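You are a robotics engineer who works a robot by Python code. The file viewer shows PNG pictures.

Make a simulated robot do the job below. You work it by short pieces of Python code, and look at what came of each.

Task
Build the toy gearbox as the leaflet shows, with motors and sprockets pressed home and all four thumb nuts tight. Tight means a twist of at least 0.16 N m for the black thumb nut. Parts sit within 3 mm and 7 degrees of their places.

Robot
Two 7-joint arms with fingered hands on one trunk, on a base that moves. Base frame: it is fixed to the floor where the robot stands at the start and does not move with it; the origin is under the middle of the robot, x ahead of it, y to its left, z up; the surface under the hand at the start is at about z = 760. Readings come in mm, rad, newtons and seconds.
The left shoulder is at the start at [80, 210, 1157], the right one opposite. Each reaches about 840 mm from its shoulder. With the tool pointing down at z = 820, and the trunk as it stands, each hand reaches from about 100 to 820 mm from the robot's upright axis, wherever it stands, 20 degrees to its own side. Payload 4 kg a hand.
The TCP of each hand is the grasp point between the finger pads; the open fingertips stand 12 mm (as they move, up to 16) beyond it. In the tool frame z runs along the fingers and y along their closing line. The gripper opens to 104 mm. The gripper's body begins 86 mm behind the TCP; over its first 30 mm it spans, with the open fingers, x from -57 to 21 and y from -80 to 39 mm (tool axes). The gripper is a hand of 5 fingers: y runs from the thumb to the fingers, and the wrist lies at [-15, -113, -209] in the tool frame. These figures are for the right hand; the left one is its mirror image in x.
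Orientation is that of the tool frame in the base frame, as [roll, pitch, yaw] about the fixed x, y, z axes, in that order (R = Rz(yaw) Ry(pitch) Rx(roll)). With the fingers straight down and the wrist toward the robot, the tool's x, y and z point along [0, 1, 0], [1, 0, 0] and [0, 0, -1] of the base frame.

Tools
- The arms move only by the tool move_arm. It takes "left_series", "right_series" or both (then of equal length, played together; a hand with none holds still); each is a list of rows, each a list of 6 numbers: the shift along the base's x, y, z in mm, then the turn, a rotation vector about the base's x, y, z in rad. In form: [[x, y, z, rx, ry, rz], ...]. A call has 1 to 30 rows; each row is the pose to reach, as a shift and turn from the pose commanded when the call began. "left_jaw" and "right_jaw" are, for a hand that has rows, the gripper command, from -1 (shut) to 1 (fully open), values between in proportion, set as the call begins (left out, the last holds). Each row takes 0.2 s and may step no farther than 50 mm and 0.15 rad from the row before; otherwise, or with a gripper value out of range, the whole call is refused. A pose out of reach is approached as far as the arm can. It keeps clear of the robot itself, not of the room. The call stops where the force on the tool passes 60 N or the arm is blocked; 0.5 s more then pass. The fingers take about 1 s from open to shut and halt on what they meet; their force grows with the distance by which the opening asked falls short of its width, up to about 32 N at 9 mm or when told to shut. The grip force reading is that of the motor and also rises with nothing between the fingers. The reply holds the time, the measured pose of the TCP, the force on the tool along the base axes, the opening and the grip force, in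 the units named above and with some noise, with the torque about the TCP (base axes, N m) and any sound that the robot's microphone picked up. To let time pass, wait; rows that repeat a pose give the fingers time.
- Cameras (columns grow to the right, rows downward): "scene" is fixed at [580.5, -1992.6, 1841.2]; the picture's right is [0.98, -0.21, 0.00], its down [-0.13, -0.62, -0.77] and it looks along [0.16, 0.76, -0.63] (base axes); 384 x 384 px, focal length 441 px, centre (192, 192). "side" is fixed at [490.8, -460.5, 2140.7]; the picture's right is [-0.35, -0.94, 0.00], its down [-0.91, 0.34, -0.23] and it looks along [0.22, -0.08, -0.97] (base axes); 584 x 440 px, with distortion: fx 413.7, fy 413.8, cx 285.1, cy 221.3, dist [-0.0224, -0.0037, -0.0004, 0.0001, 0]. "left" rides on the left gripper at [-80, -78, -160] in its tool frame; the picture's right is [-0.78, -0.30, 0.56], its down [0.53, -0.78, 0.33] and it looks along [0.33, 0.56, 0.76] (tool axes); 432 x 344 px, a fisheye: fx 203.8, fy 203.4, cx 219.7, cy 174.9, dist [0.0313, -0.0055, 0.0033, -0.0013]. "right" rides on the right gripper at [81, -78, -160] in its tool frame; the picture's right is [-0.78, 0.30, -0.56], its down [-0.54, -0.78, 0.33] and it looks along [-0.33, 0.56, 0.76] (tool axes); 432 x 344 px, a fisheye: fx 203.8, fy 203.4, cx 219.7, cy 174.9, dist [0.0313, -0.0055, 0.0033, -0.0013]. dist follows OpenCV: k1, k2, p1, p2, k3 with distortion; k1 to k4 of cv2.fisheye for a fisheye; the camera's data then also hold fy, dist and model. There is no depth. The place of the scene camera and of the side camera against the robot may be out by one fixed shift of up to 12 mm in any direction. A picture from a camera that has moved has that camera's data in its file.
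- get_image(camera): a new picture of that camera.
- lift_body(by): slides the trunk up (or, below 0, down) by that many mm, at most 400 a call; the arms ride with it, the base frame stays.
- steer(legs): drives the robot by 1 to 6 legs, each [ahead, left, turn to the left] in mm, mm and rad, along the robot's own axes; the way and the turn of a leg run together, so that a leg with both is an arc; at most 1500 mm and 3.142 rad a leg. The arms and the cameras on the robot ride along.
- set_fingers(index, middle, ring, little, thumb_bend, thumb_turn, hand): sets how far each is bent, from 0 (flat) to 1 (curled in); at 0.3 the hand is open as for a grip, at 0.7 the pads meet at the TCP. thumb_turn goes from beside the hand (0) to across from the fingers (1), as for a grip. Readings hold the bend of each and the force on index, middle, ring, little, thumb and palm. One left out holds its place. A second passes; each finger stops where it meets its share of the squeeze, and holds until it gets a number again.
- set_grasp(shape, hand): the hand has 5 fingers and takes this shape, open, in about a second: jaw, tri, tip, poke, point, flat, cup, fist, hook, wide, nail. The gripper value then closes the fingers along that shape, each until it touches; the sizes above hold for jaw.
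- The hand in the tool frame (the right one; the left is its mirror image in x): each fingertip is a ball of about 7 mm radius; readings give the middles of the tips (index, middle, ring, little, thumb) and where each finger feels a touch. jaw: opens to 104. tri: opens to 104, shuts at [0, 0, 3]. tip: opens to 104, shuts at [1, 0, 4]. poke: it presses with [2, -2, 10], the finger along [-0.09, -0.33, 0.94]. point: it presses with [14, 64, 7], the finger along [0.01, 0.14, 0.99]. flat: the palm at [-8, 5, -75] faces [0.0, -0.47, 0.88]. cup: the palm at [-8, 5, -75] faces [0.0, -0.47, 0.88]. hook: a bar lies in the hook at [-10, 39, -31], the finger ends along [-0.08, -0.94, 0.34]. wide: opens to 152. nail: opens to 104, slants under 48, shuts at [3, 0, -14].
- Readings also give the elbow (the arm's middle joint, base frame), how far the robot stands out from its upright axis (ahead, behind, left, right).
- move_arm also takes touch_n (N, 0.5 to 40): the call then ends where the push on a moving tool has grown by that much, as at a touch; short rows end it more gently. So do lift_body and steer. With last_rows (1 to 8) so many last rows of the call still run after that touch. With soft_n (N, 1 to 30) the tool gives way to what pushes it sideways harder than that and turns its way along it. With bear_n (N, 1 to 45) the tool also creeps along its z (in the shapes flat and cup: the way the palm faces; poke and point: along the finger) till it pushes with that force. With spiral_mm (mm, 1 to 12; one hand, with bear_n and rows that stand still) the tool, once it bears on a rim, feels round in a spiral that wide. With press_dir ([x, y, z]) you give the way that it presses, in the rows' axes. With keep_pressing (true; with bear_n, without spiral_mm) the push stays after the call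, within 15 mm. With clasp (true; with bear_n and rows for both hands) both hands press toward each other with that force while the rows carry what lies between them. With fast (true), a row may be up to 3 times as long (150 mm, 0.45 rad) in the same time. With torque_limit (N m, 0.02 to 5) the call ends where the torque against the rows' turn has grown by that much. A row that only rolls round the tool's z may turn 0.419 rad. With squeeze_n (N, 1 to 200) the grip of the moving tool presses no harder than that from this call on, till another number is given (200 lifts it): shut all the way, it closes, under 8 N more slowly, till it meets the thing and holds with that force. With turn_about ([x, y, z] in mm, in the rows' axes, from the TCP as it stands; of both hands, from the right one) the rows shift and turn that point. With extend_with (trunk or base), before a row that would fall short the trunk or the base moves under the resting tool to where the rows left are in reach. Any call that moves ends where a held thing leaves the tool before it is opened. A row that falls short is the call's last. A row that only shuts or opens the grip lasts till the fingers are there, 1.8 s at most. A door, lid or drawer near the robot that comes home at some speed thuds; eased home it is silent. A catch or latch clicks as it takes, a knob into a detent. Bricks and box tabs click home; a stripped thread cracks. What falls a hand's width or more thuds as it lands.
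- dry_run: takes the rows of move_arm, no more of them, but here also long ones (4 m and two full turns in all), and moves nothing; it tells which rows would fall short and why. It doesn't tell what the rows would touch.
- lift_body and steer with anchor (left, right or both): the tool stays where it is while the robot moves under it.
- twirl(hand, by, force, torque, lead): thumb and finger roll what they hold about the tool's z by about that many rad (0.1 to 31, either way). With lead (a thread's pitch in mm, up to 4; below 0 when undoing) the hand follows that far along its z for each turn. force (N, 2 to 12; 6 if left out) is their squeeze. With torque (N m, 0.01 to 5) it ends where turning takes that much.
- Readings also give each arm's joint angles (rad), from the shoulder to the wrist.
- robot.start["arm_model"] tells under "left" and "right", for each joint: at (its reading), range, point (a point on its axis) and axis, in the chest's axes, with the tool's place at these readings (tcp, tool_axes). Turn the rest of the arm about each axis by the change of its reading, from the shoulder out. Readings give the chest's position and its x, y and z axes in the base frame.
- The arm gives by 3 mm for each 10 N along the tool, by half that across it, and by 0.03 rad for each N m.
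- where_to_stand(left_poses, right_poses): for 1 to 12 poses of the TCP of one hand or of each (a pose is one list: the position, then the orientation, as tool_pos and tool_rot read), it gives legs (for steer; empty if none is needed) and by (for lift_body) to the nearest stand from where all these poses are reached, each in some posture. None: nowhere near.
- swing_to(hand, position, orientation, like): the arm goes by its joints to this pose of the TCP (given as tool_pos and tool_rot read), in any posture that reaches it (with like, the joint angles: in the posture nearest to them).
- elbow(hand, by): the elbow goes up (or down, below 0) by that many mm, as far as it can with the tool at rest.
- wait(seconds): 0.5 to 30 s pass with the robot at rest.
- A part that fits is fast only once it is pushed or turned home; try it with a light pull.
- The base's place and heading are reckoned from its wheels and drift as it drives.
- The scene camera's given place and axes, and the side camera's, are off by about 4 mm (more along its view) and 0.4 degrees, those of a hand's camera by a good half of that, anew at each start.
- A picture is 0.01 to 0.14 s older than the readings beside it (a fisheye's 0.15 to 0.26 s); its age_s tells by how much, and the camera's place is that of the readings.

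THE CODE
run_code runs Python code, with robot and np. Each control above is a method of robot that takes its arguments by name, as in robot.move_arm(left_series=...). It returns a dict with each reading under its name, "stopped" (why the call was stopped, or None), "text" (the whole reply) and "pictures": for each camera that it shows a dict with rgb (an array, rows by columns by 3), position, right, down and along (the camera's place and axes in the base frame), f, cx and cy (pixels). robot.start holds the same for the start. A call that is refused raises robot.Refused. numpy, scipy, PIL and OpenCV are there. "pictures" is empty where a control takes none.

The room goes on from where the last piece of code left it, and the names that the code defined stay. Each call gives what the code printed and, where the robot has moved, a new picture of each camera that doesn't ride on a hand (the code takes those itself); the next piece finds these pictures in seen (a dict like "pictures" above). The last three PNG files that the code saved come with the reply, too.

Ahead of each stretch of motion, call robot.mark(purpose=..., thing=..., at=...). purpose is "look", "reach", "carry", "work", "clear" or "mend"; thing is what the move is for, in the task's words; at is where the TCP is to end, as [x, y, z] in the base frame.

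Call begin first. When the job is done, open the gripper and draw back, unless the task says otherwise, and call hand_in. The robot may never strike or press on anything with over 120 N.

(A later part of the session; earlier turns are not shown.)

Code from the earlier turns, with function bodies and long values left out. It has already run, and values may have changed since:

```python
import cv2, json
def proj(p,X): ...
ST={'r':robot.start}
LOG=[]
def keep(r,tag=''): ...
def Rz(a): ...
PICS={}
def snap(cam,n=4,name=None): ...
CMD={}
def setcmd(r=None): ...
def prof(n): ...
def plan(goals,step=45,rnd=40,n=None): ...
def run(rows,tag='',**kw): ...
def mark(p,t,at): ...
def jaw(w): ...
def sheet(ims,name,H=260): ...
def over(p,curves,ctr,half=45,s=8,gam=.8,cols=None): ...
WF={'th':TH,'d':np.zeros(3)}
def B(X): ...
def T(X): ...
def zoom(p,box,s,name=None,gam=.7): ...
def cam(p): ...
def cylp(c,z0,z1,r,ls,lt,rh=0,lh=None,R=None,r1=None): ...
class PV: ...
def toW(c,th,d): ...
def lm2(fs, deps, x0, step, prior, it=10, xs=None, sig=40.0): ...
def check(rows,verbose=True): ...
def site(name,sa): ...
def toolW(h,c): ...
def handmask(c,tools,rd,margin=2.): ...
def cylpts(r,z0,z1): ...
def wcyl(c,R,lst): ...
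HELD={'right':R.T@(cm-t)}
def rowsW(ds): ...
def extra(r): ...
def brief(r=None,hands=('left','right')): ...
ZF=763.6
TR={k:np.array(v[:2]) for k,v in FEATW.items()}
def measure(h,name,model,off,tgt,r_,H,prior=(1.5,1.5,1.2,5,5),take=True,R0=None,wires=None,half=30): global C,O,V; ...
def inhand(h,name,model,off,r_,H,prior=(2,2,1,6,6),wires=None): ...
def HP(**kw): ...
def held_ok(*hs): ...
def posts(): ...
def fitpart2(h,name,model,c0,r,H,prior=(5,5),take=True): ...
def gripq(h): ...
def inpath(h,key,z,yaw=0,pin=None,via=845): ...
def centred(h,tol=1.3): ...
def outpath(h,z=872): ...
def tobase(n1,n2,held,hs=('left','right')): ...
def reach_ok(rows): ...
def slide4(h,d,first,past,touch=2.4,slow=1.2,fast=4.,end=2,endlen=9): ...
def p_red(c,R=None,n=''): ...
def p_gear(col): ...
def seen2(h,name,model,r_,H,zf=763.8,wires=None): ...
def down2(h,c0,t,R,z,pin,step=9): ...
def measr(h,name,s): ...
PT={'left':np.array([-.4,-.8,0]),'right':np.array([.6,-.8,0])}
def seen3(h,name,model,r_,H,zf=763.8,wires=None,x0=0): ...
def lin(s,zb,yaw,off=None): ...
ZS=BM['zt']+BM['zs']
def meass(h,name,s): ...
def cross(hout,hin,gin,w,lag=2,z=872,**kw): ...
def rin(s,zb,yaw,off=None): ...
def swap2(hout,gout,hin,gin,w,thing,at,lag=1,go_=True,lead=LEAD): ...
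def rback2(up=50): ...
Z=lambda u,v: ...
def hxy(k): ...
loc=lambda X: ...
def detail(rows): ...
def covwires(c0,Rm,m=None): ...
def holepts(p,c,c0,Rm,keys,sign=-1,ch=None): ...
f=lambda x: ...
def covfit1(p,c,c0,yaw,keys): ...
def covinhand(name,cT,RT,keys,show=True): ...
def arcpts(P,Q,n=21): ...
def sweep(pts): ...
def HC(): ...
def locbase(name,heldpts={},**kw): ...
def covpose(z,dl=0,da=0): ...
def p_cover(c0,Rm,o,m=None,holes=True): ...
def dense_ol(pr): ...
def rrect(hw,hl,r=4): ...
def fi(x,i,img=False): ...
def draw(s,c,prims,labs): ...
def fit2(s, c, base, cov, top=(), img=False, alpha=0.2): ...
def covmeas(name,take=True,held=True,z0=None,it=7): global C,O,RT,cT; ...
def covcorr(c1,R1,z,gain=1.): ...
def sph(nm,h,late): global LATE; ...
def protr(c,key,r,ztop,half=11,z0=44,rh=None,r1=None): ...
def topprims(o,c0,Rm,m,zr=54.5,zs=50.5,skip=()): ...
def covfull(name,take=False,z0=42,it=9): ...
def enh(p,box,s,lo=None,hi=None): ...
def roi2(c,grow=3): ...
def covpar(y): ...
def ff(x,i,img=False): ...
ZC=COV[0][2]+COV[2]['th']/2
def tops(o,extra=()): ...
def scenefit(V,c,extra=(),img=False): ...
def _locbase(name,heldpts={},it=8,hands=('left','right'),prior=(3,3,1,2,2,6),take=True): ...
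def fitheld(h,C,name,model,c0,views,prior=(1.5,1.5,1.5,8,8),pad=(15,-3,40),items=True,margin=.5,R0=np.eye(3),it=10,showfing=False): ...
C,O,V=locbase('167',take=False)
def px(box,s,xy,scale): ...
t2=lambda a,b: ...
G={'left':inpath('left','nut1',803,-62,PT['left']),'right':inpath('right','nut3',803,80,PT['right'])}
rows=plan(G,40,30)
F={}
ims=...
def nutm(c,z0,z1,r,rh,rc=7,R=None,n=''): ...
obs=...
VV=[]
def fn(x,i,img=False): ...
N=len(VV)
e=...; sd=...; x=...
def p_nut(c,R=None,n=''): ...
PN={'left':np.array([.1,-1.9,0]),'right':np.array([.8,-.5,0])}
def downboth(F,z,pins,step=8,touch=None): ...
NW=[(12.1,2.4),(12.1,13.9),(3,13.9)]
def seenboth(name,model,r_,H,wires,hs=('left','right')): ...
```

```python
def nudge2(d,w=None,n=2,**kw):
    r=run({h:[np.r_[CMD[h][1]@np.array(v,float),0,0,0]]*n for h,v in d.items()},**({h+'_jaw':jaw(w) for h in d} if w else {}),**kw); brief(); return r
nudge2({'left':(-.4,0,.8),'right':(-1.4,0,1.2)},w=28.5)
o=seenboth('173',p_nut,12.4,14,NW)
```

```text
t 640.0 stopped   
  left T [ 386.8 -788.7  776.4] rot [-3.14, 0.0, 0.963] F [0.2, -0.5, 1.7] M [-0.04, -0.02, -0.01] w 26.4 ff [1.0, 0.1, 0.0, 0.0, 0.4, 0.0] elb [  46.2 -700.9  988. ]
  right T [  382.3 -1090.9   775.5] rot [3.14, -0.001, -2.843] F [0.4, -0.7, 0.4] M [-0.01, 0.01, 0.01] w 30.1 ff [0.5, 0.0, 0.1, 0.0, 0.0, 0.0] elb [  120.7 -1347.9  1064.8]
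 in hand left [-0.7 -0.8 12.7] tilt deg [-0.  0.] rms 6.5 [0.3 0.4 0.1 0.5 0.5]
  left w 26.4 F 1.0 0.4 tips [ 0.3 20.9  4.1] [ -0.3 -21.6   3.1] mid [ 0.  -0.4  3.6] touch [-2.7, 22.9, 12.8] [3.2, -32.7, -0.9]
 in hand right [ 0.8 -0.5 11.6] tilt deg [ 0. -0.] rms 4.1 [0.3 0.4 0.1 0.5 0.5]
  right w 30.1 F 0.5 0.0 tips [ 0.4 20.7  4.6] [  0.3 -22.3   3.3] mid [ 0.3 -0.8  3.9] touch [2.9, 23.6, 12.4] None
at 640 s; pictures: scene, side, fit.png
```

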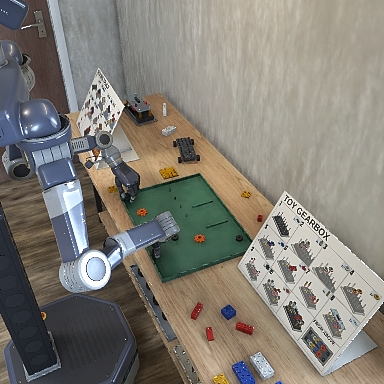

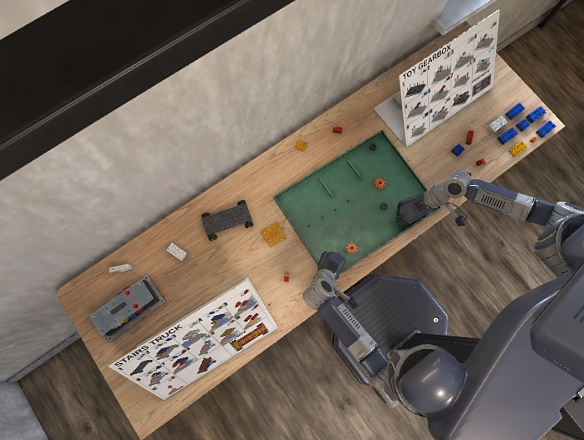

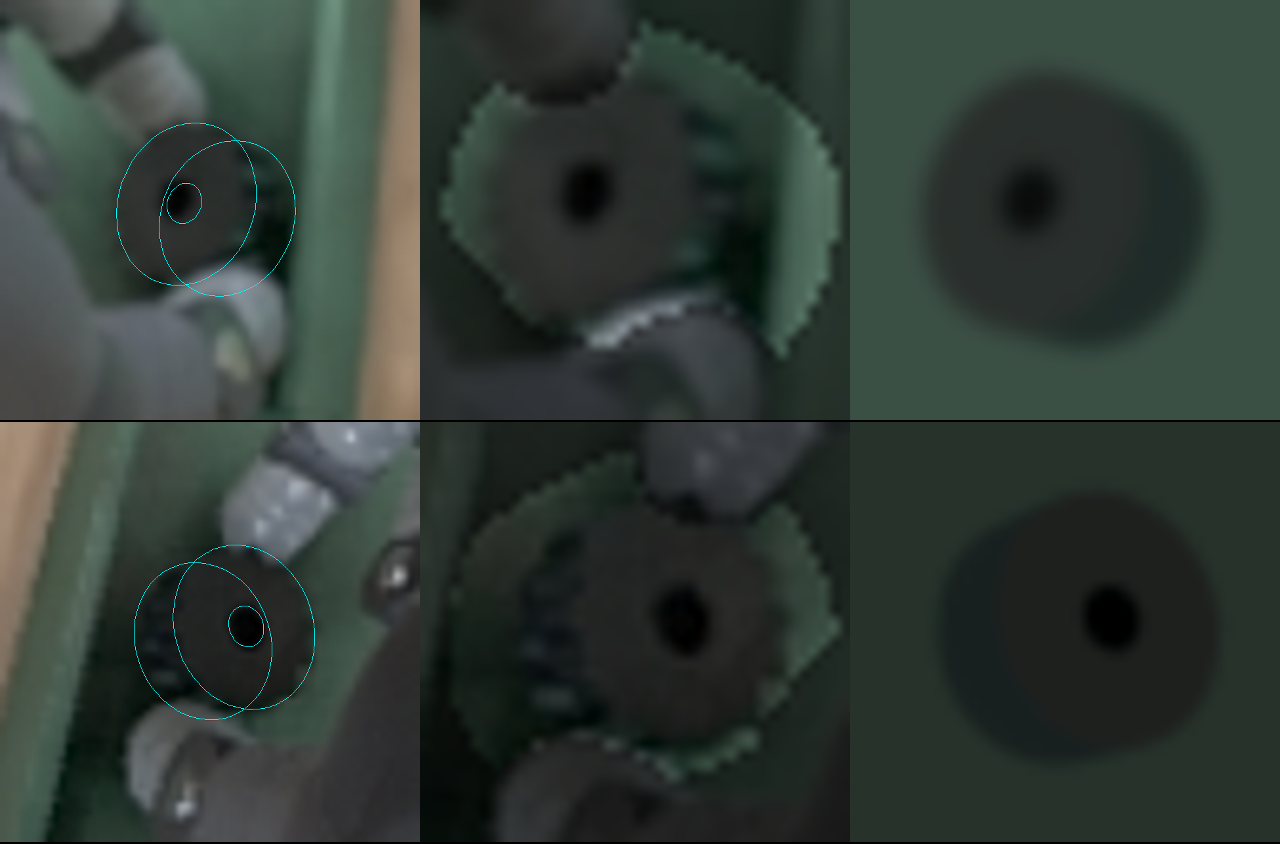

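```python
r=run({'left':[np.r_[CMD['left'][1]@np.array([-.4,0,-1.]),0,0,0]]*4,'right':[np.r_[CMD['right'][1]@np.array([0,0,-1.3]),0,0,0]]*4},left_jaw=-1,right_jaw=-1,squeeze_n=6); brief()
for h in('left','right'): gripq(h); centred(h)
```

```text
t 641.3 stopped   
  left T [ 386.9 -788.4  776.3] rot [3.141, 0.0, 0.961] F [-1.0, -0.3, 0.2] M [-0.02, 0.02, -0.01] w 18.5 ff [6.4, 0.0, 0.0, 0.0, 6.3, 0.0] elb [  46.2 -700.9  988. ]
  right T [  382.6 -1091.5   778.7] rot [3.14, -0.001, -2.843] F [0.0, -0.5, 0.3] M [-0.03, 0.01, -0.04] w 23.0 ff [5.0, 0.0, 0.0, 0.0, 5.0, 0.0] elb [  122.  -1346.   1065.6]
  left w 18.5 F 6.4 6.3 tips [-0.3 16.8  3.3] [ -0.2 -18.    3.9] mid [-0.2 -0.6  3.6] touch [0.8, 11.8, 4.3] [0.2, -11.8, 3.9]
  touch offset 0.75
  right w 23.0 F 5.0 5.0 tips [ 0.4 16.7  3.9] [  0.4 -17.5   2.8] mid [ 0.4 -0.4  3.3] touch [0.2, 11.6, 3.8] [-0.4, -12.0, 2.1]
  touch offset -0.5
at 641 s; pictures: scene, side
```

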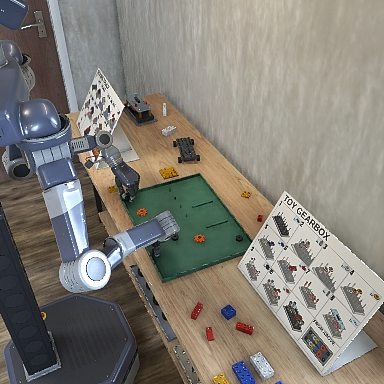

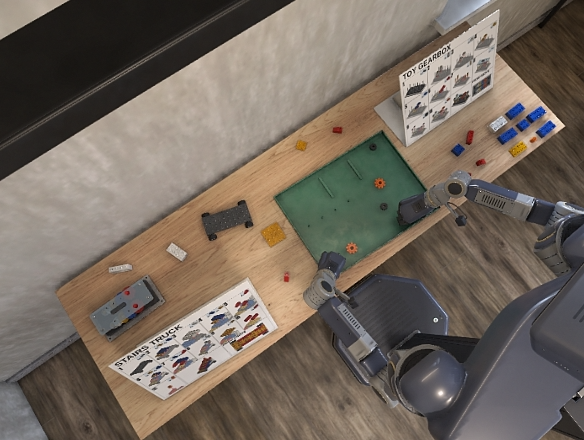

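```python
mark('carry','black thumb nuts',B([386,-788,806]))
r=run({h:rowsW([[0,0,z] for z in(2,7,15,24,30)]) for h in('left','right')}); held_ok('left','right')
ims=[]
for h,z in(('left',12.7),('right',13.5)):
    gripq(h); centred(h); snap(h,5,h[0]+'174'); HELD[h],im=inhand(h,'174',p_nut,(0,-.4,z),12.4,14,prior=(2,2,1.5,5,5),wires=NW); ims+=im
sheet(ims,'fit.png',420)
```

```text
held [('left', 18.4, 6.3, 6.4), ('right', 22.9, 4.9, 4.9)]
  left w 18.4 F 6.3 6.4 tips [-0.3 16.8  3.3] [ -0.2 -18.    3.9] mid [-0.2 -0.6  3.6] touch [-0.4, 11.9, 3.9] [-0.1, -12.6, 2.6]
  touch offset -0.0
 in hand left [ 1.1  0.8 14.5] tilt deg [0.8 0.7] rms 3.8 [0.6 0.7 1.  3.8 3.7]
  right w 22.9 F 4.9 4.9 tips [ 0.4 16.7  3.9] [  0.4 -17.5   2.8] mid [ 0.4 -0.4  3.3] touch [-0.2, 11.4, 3.7] [-0.1, -11.8, 2.5]
  touch offset -0.55
 in hand right [-0.9  1.4 14.5] tilt deg [1.  0.7] rms 3.5 [0.6 0.7 0.9 3.7 2.9]
at 643 s; pictures: scene, side, fit.png
```

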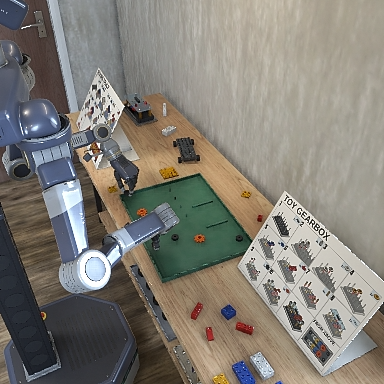

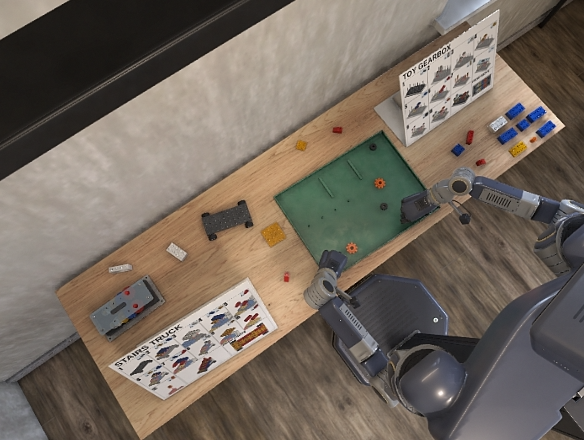

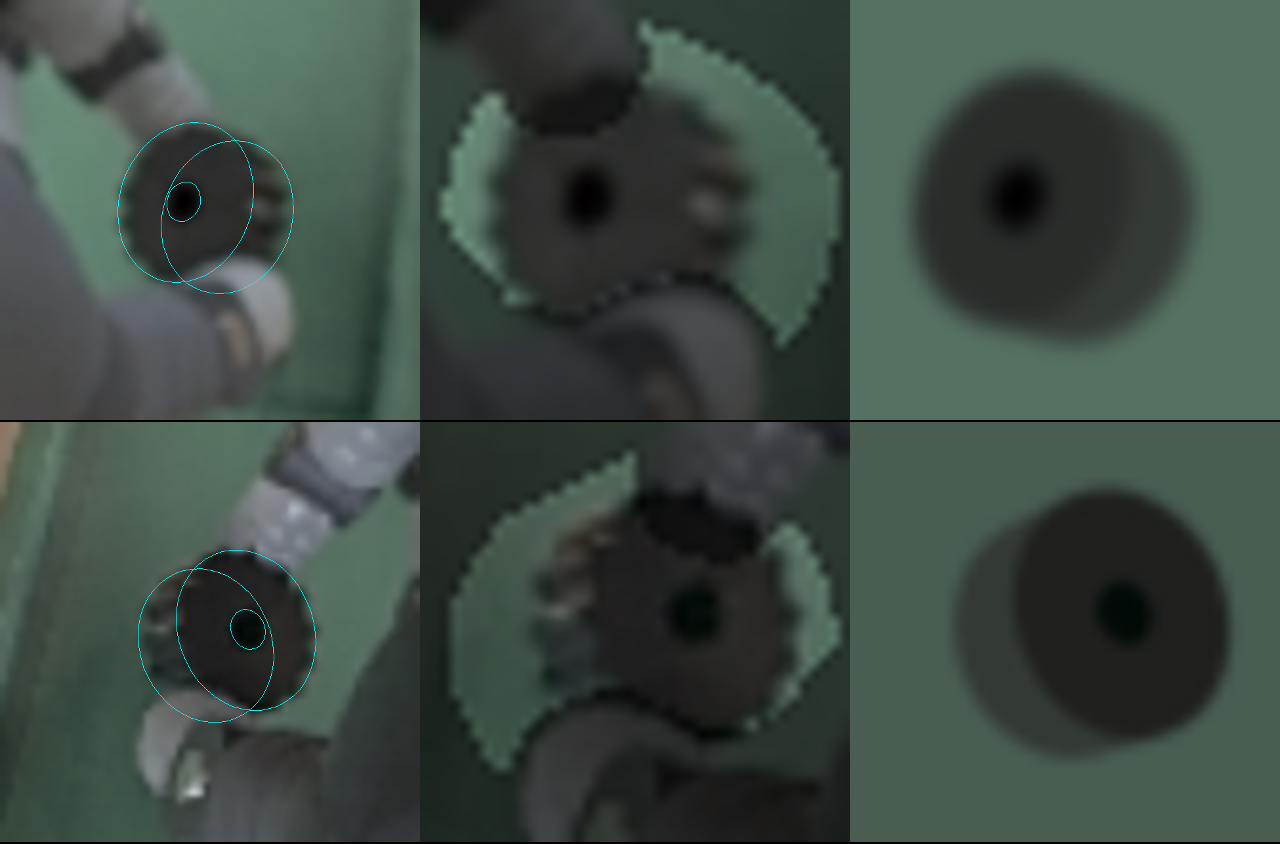

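```python
HELD['left']=np.array([0,-.3,12.8]); HELD['right']=np.array([0,-.2,13.2])
rows=plan({h:outpath(h) for h in('left','right')},40,30); check(rows); assert reach_ok(rows)
mark('carry','black thumb nuts',B([680,-92,860])); r=run(rows); held_ok('left','right')
tobase('175','176',HP(left=(12.4,14),right=(12.4,14))); brief()
```

```text
left leaf/wall/table [140.8 427.7 175.5] ik 0.0 elbow [-114.7 -729.3 1073.5]
right leaf/wall/table [485.5 441.6 223.3] ik 0.0 elbow [  -80.9 -1236.7  1079.3]
arm-arm 183
 held [('left', 18.4, 6.4, 6.3), ('right', 22.1, 4.9, 4.9)]
t 652.2 None  odo [15.2 44.6] 0.4 w 19.1 22.0
 held [('left', 19.1, 6.2, 6.1), ('right', 22.0, 5.2, 5.1)]
 coarse 58 of 120 scale 1.0002 shift [8.7 3. ] dth 1.46
 robot at [49.9 57.5] -2.2
t 655.9 None  odo [507.7 310. ] -74.8 w 17.8 22.2
 held [('left', 17.8, 6.4, 6.3), ('right', 22.2, 4.9, 4.9)]
  left w 17.8 F 6.4 6.3 tips [-0.3 16.8  3.3] [ -1.2 -17.1   3.3] mid [-0.8 -0.2  3.3] touch [-0.8, 13.0, 3.9] [0.7, -11.6, 3.0]
  right w 22.2 F 4.9 4.9 tips [ 0.4 16.7  3.9] [  1.  -16.6   1.8] mid [0.7 0.  2.9] touch [0.5, 13.1, 3.8] [1.0, -12.2, 2.8]
 coarse 667 of 1130 scale 1.0005 shift [-4.7 -4.2] dth -1.25
 robot at [503.6 311.5] -73.6
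 loc left [-1.4 -0.8  0.3 -0.  -3.  -8.6] rms 6.9 sd [0.1, 0.22, 0.22]
 loc right [-0.1 -0.2  0.1  0.1  2.5 -5.7] rms 7.2 sd [0.13, 0.12, 0.15]
[-0.3 -0.1]
 robot [506.1 312.2] -74.0
t 655.9 stopped   
  left T [773.2  94.3 891.2] rot [3.14, 0.0, 0.782] F [0.1, -0.1, -0.8] M [0.01, -0.02, 0.0] w 17.8 ff [6.4, 0.1, 0.0, 0.0, 6.3, 0.1] elb [ 677.7  497.2 1074.5]
  right T [388.9 -15.  887.8] rot [3.14, -0.002, 0.781] F [0.0, 1.3, 0.3] M [-0.01, 0.0, -0.02] w 22.2 ff [4.9, 0.1, 0.0, 0.0, 4.9, 0.0] elb [ 190.8  351.  1082.4]
at 656 s; pictures: scene, side
```

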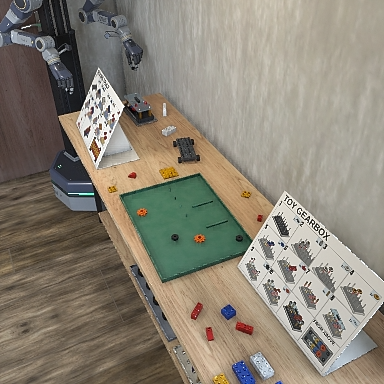

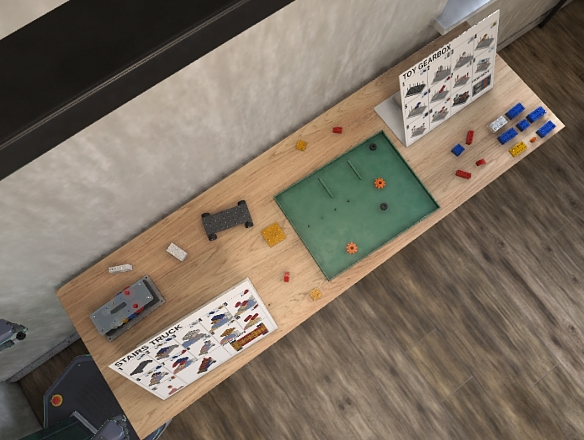

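```python
print(ZS,ZC); s=site('stud0',1)
for yw in(-55,-80,-105,-125):
    rows=plan({'left':lin(s,ZS+5,yw)},42,30); print(yw,end=' '); check(rows)
G=lin(s,ZS+5,-55); rows=plan({'left':G},42,30); assert reach_ok(rows)
mark('carry','black thumb nut',G[-1][0]); r=run(rows); brief(hands=('left',)); held_ok('left'); gripq('left')
cm,Rm=measure('left','177',p_nut,HELD['left'],np.r_[s[:2],ZS],12.4,14,prior=(1.,1.,.8,4,4),wires=NW)
```

```text
839.5422172764887 833.9934100134798
-55 left leaf/wall/table [ 58.6  45.6 169.9] ik 0.0 elbow [737.1 286.  985. ]
arm-arm 139
-80 left leaf/wall/table [102.9  46.6 170.3] ik 0.0 elbow [729.1 310.1 985.3]
arm-arm 141
-105 left leaf/wall/table [151.3  47.6 169.9] ik 0.0 elbow [726.1 301.9 984.9]
arm-arm 159
-125 left leaf/wall/table [153.1  46.  169.8] ik 0.0 elbow [724.6 275.8 985.2]
arm-arm 177
t 658.5 stopped   
  left T [705.3 -93.3 856.9] rot [3.14, -0.002, 1.111] F [0.4, 0.1, 0.1] M [-0.01, -0.04, -0.02] w 17.8 ff [6.3, 0.0, 0.0, 0.1, 6.3, 0.0] elb [741.2 288.9 985.1]
 held [('left', 17.8, 6.3, 6.3)]
  left w 17.8 F 6.3 6.3 tips [-0.3 16.8  3.3] [ -1.2 -17.1   3.3] mid [-0.8 -0.2  3.3] touch [-1.6, 12.9, 4.4] [0.1, -11.4, 3.5]
 loc left [-0.7 -0.1 -0.9  0.8 -5.9 -4.1] rms 5.5 sd [0.06, 0.08, 0.15]
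 loc right [ 0.3 -0.1 -1.3 -2.8 -0.9 -7.3] rms 6.9 sd [0.14, 0.13, 0.18]
 off target [-0.8 -2.   3.9] axis tilt deg [ 5.4 -1.7] in tool [-0.4 -0.3 12.6] rms [4.7 5.7] sd [0.41, 0.27, 0.49]
at 659 s; pictures: scene, side, fit.png
```

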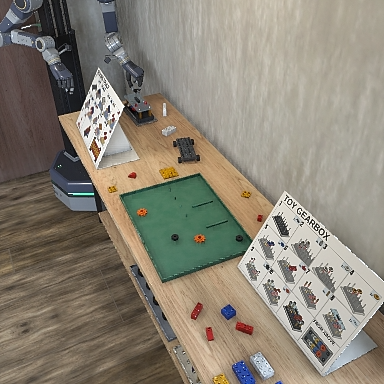

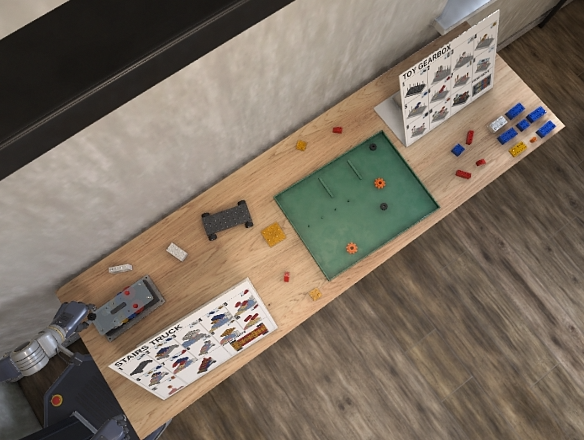

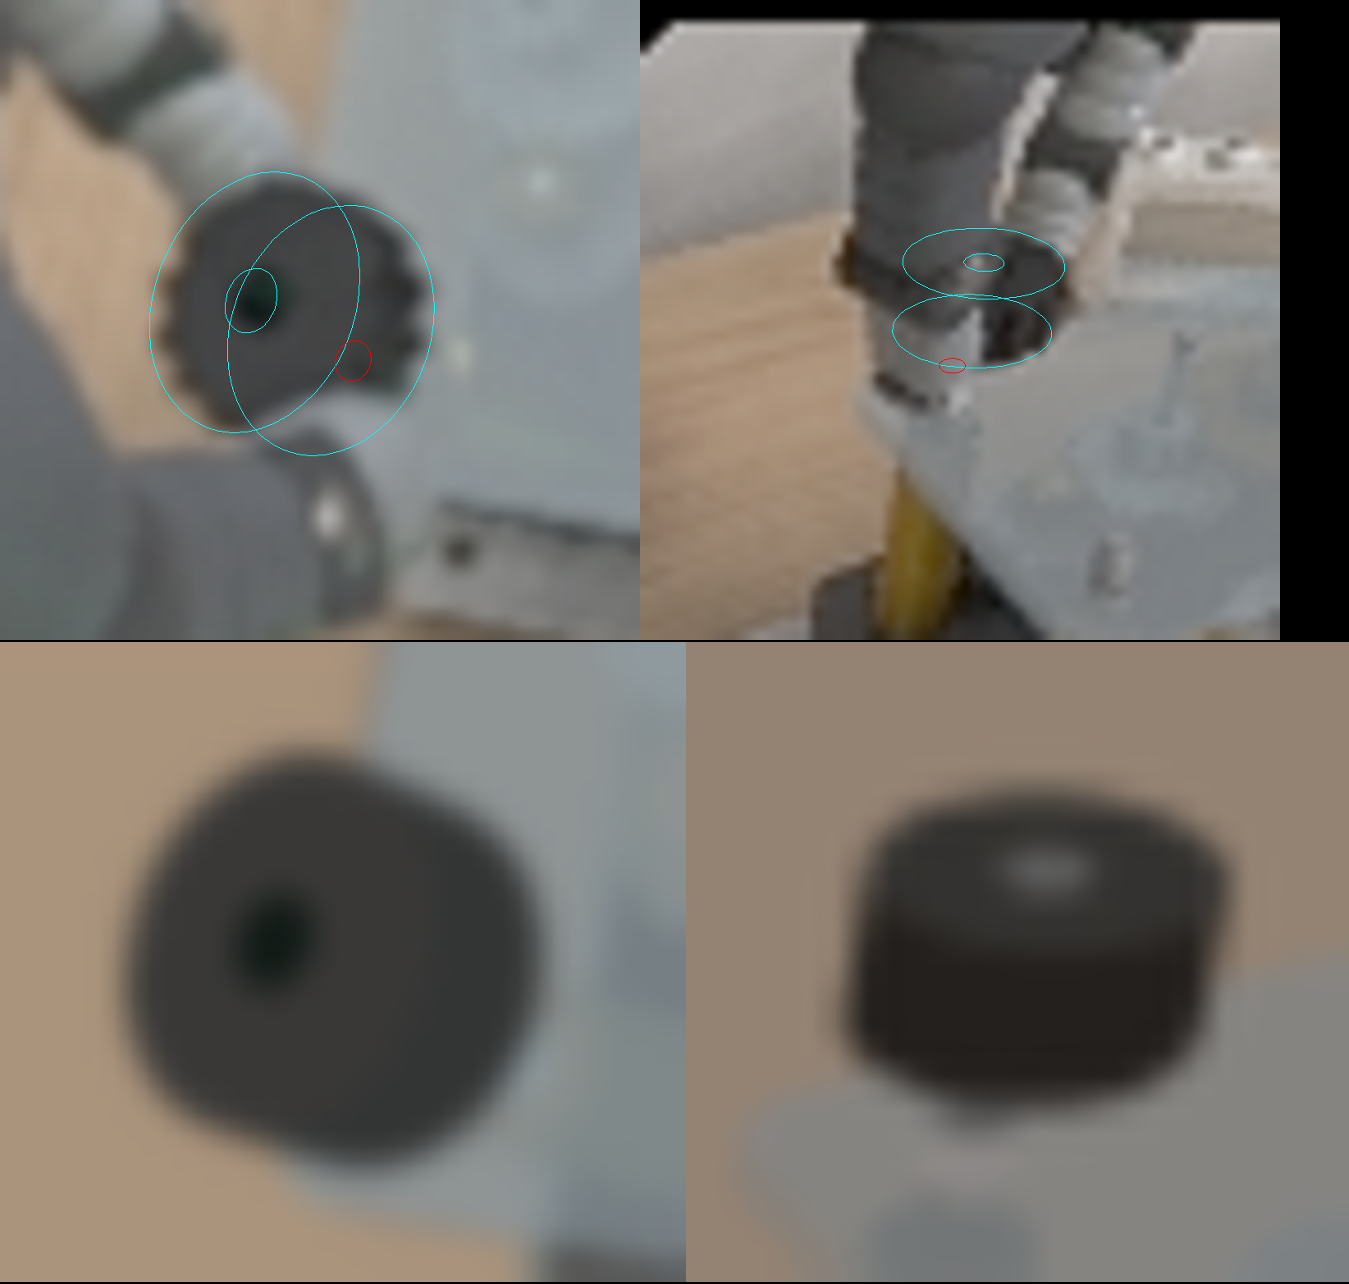

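```python
bx=(205,185,265,245)
sheet([zoom(PICS[n],bx,10,gam=.5) for n in('l173','l174','l176','l177')],'fit.png',600)
for n in('174','176','177'): inhand('left',n,p_nut,(0,-.4,12.7),12.4,14,prior=(2,2,.2,8,8),wires=NW)
```

```text
in hand left [ 0.2 -0.5 12.7] tilt deg [2.1 1.1] rms 3.9 [0.5 0.6 0.2 5.  4.3]
 in hand left [-0.8  0.1 12.8] tilt deg [3.1 3.7] rms 5.6 [0.4 0.5 0.2 4.7 3.8]
 in hand left [-0.8 -0.5 12.8] tilt deg [8.3 9.3] rms 4.2 [0.3 0.3 0.2 3.8 3.4]
at 659 s; pictures: fit.png
```

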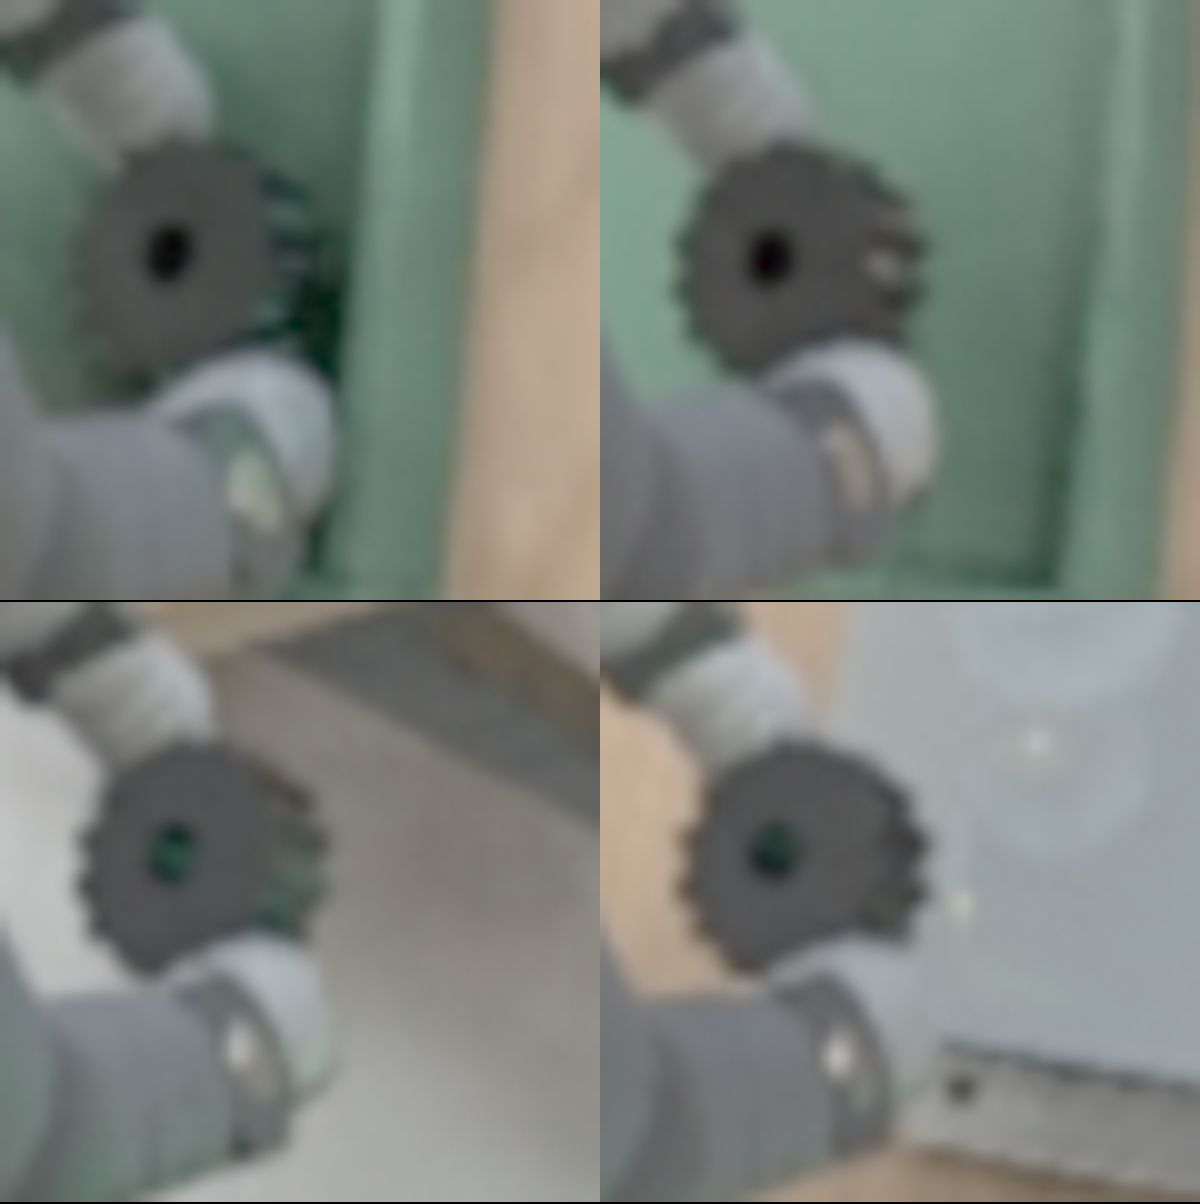

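```python
cm,Rm=measure('left','177',p_nut,[-.4,-.2,12.7],np.r_[s[:2],ZS],12.4,14,prior=(.8,.8,.6,.5,.5),wires=NW,take=False)
d=s[:2]-cm[:2]; first=cm[2]-ZS; print(d,first)
mark('carry','black thumb nut',B([s[0],s[1],ZS+8]))
w=slide4('left',d,first,6,touch=2.2,slow=1.,end=1.2)
```

```text
loc left [-0.7 -0.1 -1.   0.3 -5.3 -4. ] rms 5.5 sd [0.07, 0.08, 0.14]
 loc right [ 0.3 -0.1 -1.3 -2.8 -0.9 -7.3] rms 6.9 sd [0.14, 0.13, 0.18]
 off target [ 0.  -2.3  3.9] axis tilt deg [-0.3 -0. ] in tool [ 0.1  0.3 12.4] rms [5.  5.8] sd [0.34, 0.24, 0.42]
[-0.   2.3] 3.9350708621939248
t 660.9 stopped stopped in row 9 (left hand): the force on the tool changed by as much  
  left T [706.4 -90.2 848.7] rot [3.141, -0.004, 1.111] F [1.1, -1.4, -2.5] M [-0.04, 0.0, -0.01] w 17.7 ff [7.7, 0.0, 0.0, 0.0, 5.4, 0.0] elb [738.7 293.3 983.4]
  went 8.2 past tip 4.3 of 6
  left w 17.7 F 7.7 5.4 tips [-0.1 17.6  4. ] [ -1.2 -17.1   3.3] mid [-0.7  0.2  3.6] touch [-0.7, 12.5, 3.9] [-1.1, -11.0, 3.0]
at 661 s; pictures: scene, side, fit.png
```

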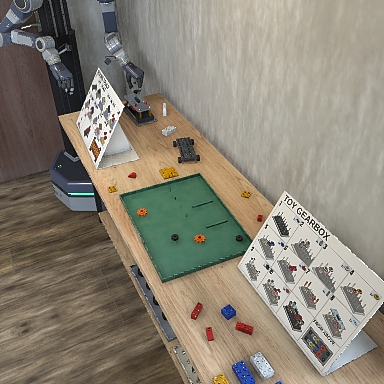

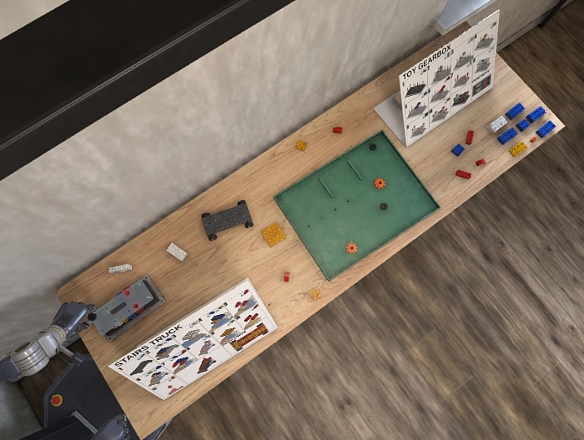

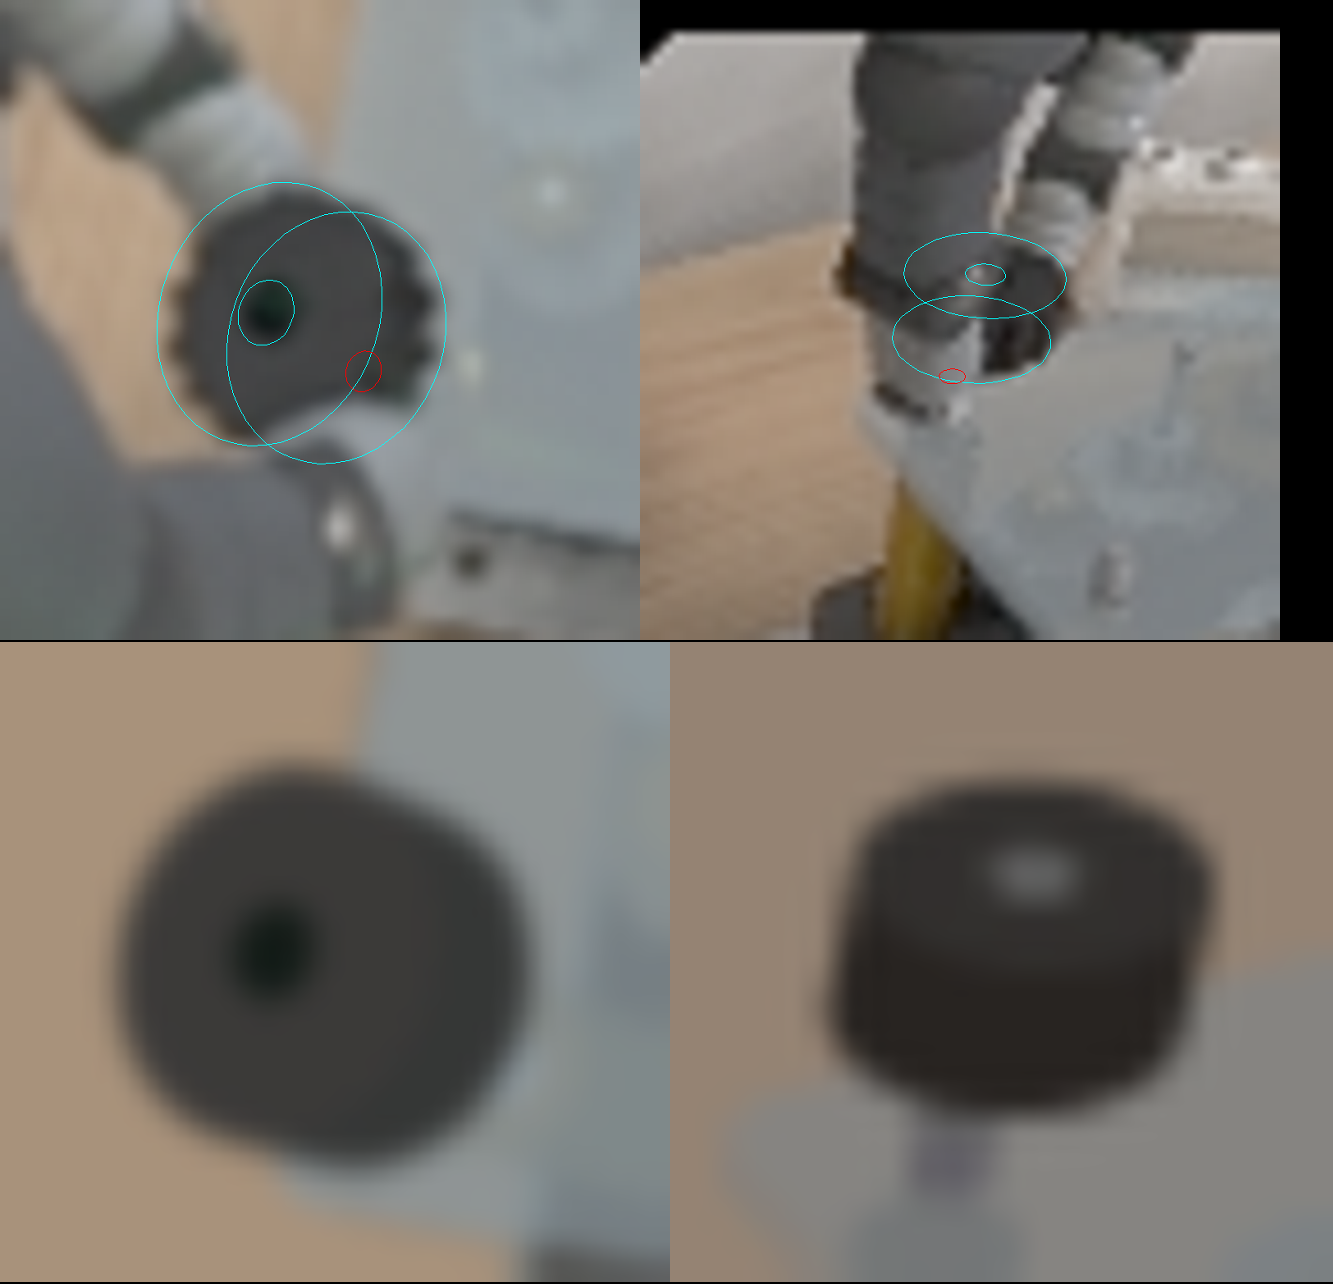

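```python
cm,Rm=measure('left','178',p_nut,[0,0,12.6],np.r_[s[:2],ZS],12.4,14,prior=(1,1,1.5,.5,.5),wires=NW)
print('F table',Rz(WF['th']).T@np.array(ST['r']['left_force']),'in tool',CMD['left'][1].T@np.array(ST['r']['left_force'])); extra(ST['r'])
sheet([zoom(PICS['l178'],(195,175,275,255),8,gam=.5),over(C['right'],[],np.r_[s[:2],ZS],half=20,s=16,gam=.5)],'fit2.png',640)
```

```text
loc left [-0.5 -0.   0.9  0.5 -2.5 -4.4] rms 5.5 sd [0.07, 0.08, 0.16]
 loc right [-0.3  0.5 -0.7 -2.4 -2.2 -5.1] rms 7.1 sd [0.13, 0.13, 0.14]
 off target [ 1.1  0.  -2.6] axis tilt deg [-0.2 -0.1] in tool [-0.8  1.1 12.2] rms [5.  4.3] sd [0.43, 0.2, 0.52]
F table [ 0.3 -1.8 -2.5] in tool [-0.8  1.6  2.5]
['stops so far: 1', "stopped in row 9 (left hand): the force on the tool changed by as much as was asked; the commanded pose now lies on the row's line, as far along as the tool got"]
at 661 s; pictures: fit.png, fit2.png
```

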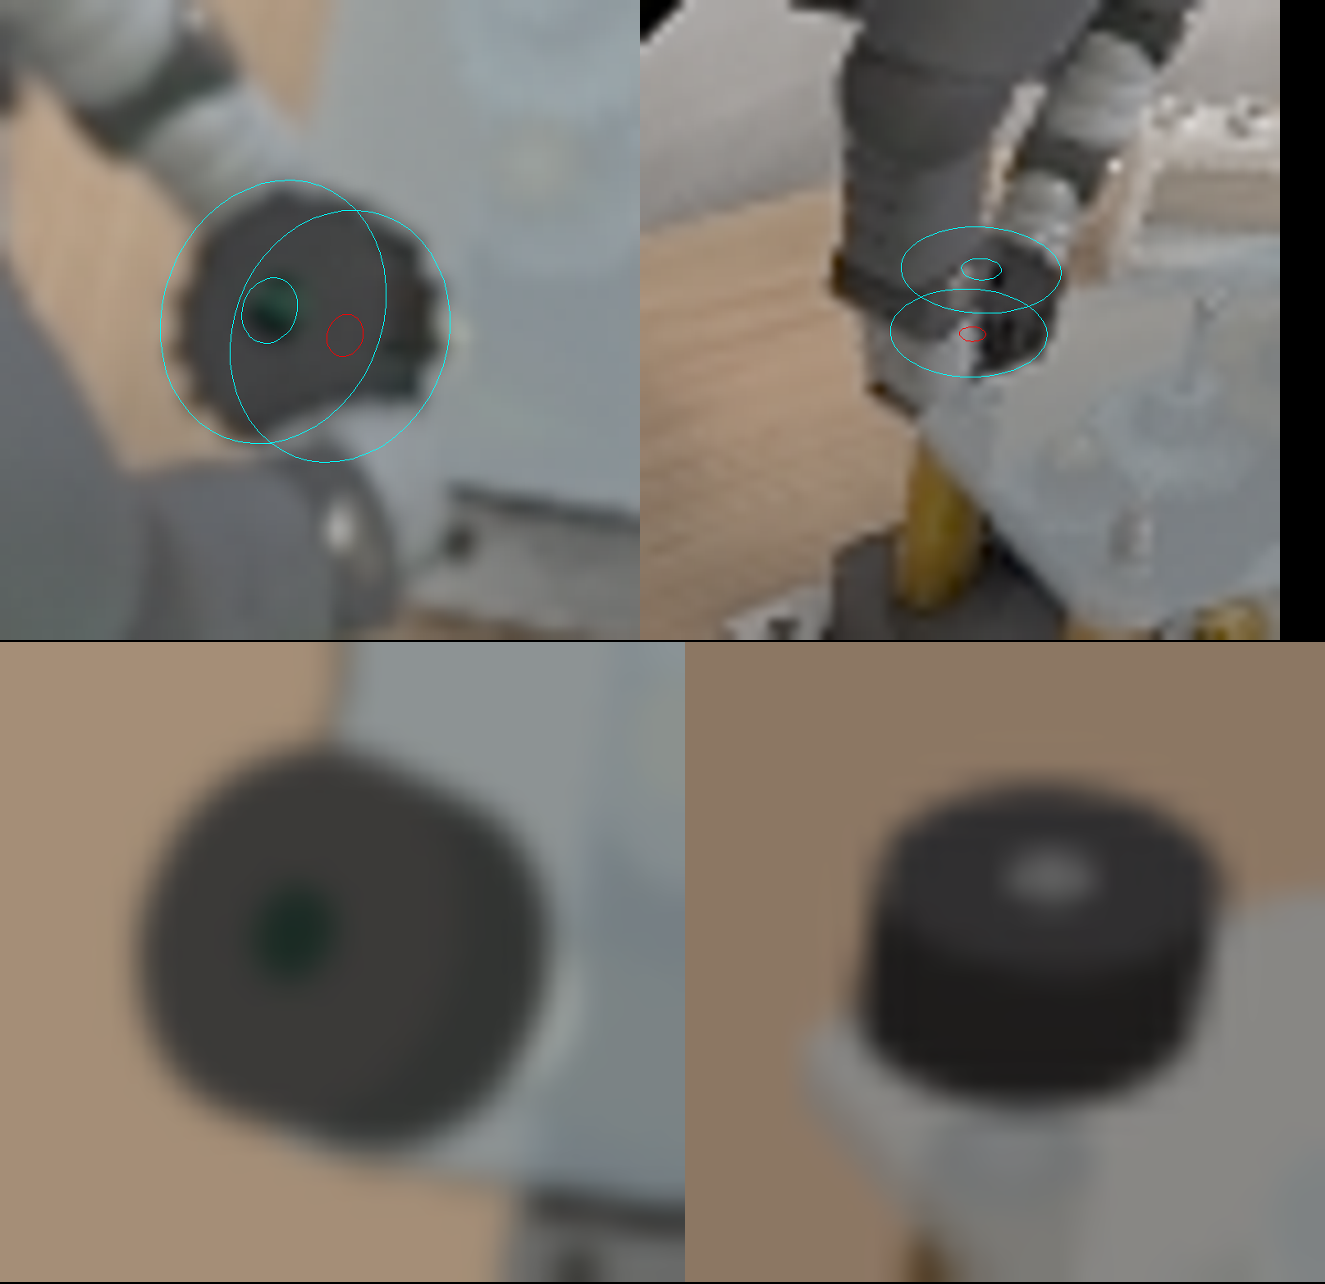

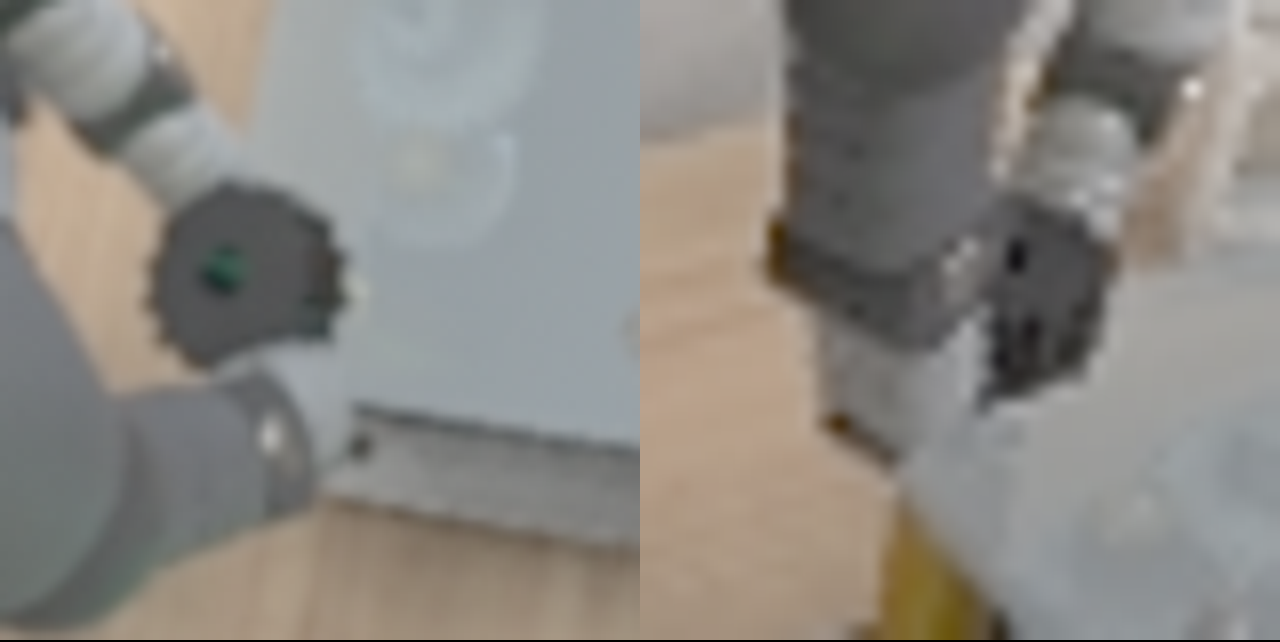

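```python
def tw(h,by,lead,torque=.2,force=6):
    z0=T(ST['r'][h+'_tool_pos'])[2]
    r=keep(robot.twirl(hand=h,by=by,force=force,torque=torque,lead=lead),'twirl'); setcmd(); brief(hands=(h,)); extra(r); gripq(h); print('  sank',round(z0-T(r[h+'_tool_pos'])[2],2)); return r
mark('work','black thumb nut',B([s[0],s[1],847]))
r=tw('left',6.3,.6)
print([k for k in r if k not in LOG[-3][1]])
def nutz(h,name,key,z0,take=True):
    global C,O,V
    s=site(*key); t=T(ST['r'][h+'_tool_pos']); C,O,V=locbase(name,{h:cylpts(16,t[2]-z0-17,t[2]-z0+3)},take=take)
    cm,Rm,x,e,sd,ims=fitheld(h,C,name,p_nut,np.r_[s[:2],z0],('left','right'),prior=(.5,.5,3,.3,.3),pad=(15,-3,17),margin=-.5)
    tt,R=toolW(h,C[h]); print(' nut',cm-np.r_[s[:2],ZC],'in tool',R.T@(cm-tt),'rms',np.round(e,1),'sd',sd[:3].round(2).tolist())
    sheet([over(C[g],wcyl(cm,Rm,NW),cm+[0,0,6],half=26,s=12,gam=.55) for g in C],'fit.png',620); return cm
cm=nutz('left','179',('stud0',1),836)
```

```text
t 683.4 stopped   
  left T [706.3 -89.6 848.9] rot [3.14, -0.002, 1.111] F [-0.2, 0.0, 1.0] M [0.01, -0.02, -0.02] w 25.0 ff [0.1, 0.0, 0.0, 0.1, 0.1, 0.1] elb [738.7 293.3 983.4]
['stops so far: 1', 'fingers rolled: 6.283', 'strokes: 11']
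  left w 25.0 F 0.1 0.1 tips [-1.1 23.1  5. ] [ -1.9 -22.4   2.6] mid [-1.5  0.4  3.8] touch None None
  sank -0.2
['fingers rolled', 'strokes', 'pictures']
 loc left [-0.5  0.4  1.1  3.4 -5.1 -3.6] rms 5.5 sd [0.07, 0.08, 0.15]
 loc right [-0.5  0.5 -0.4 -2.2 -0.8 -7.9] rms 6.9 sd [0.14, 0.14, 0.13]
 nut [0.9 0.2 1.7] in tool [-1.1  1.7 14. ] rms [6.  4.2] sd [0.32, 0.16, 0.46]
at 683 s; pictures: scene, side, fit.png
```

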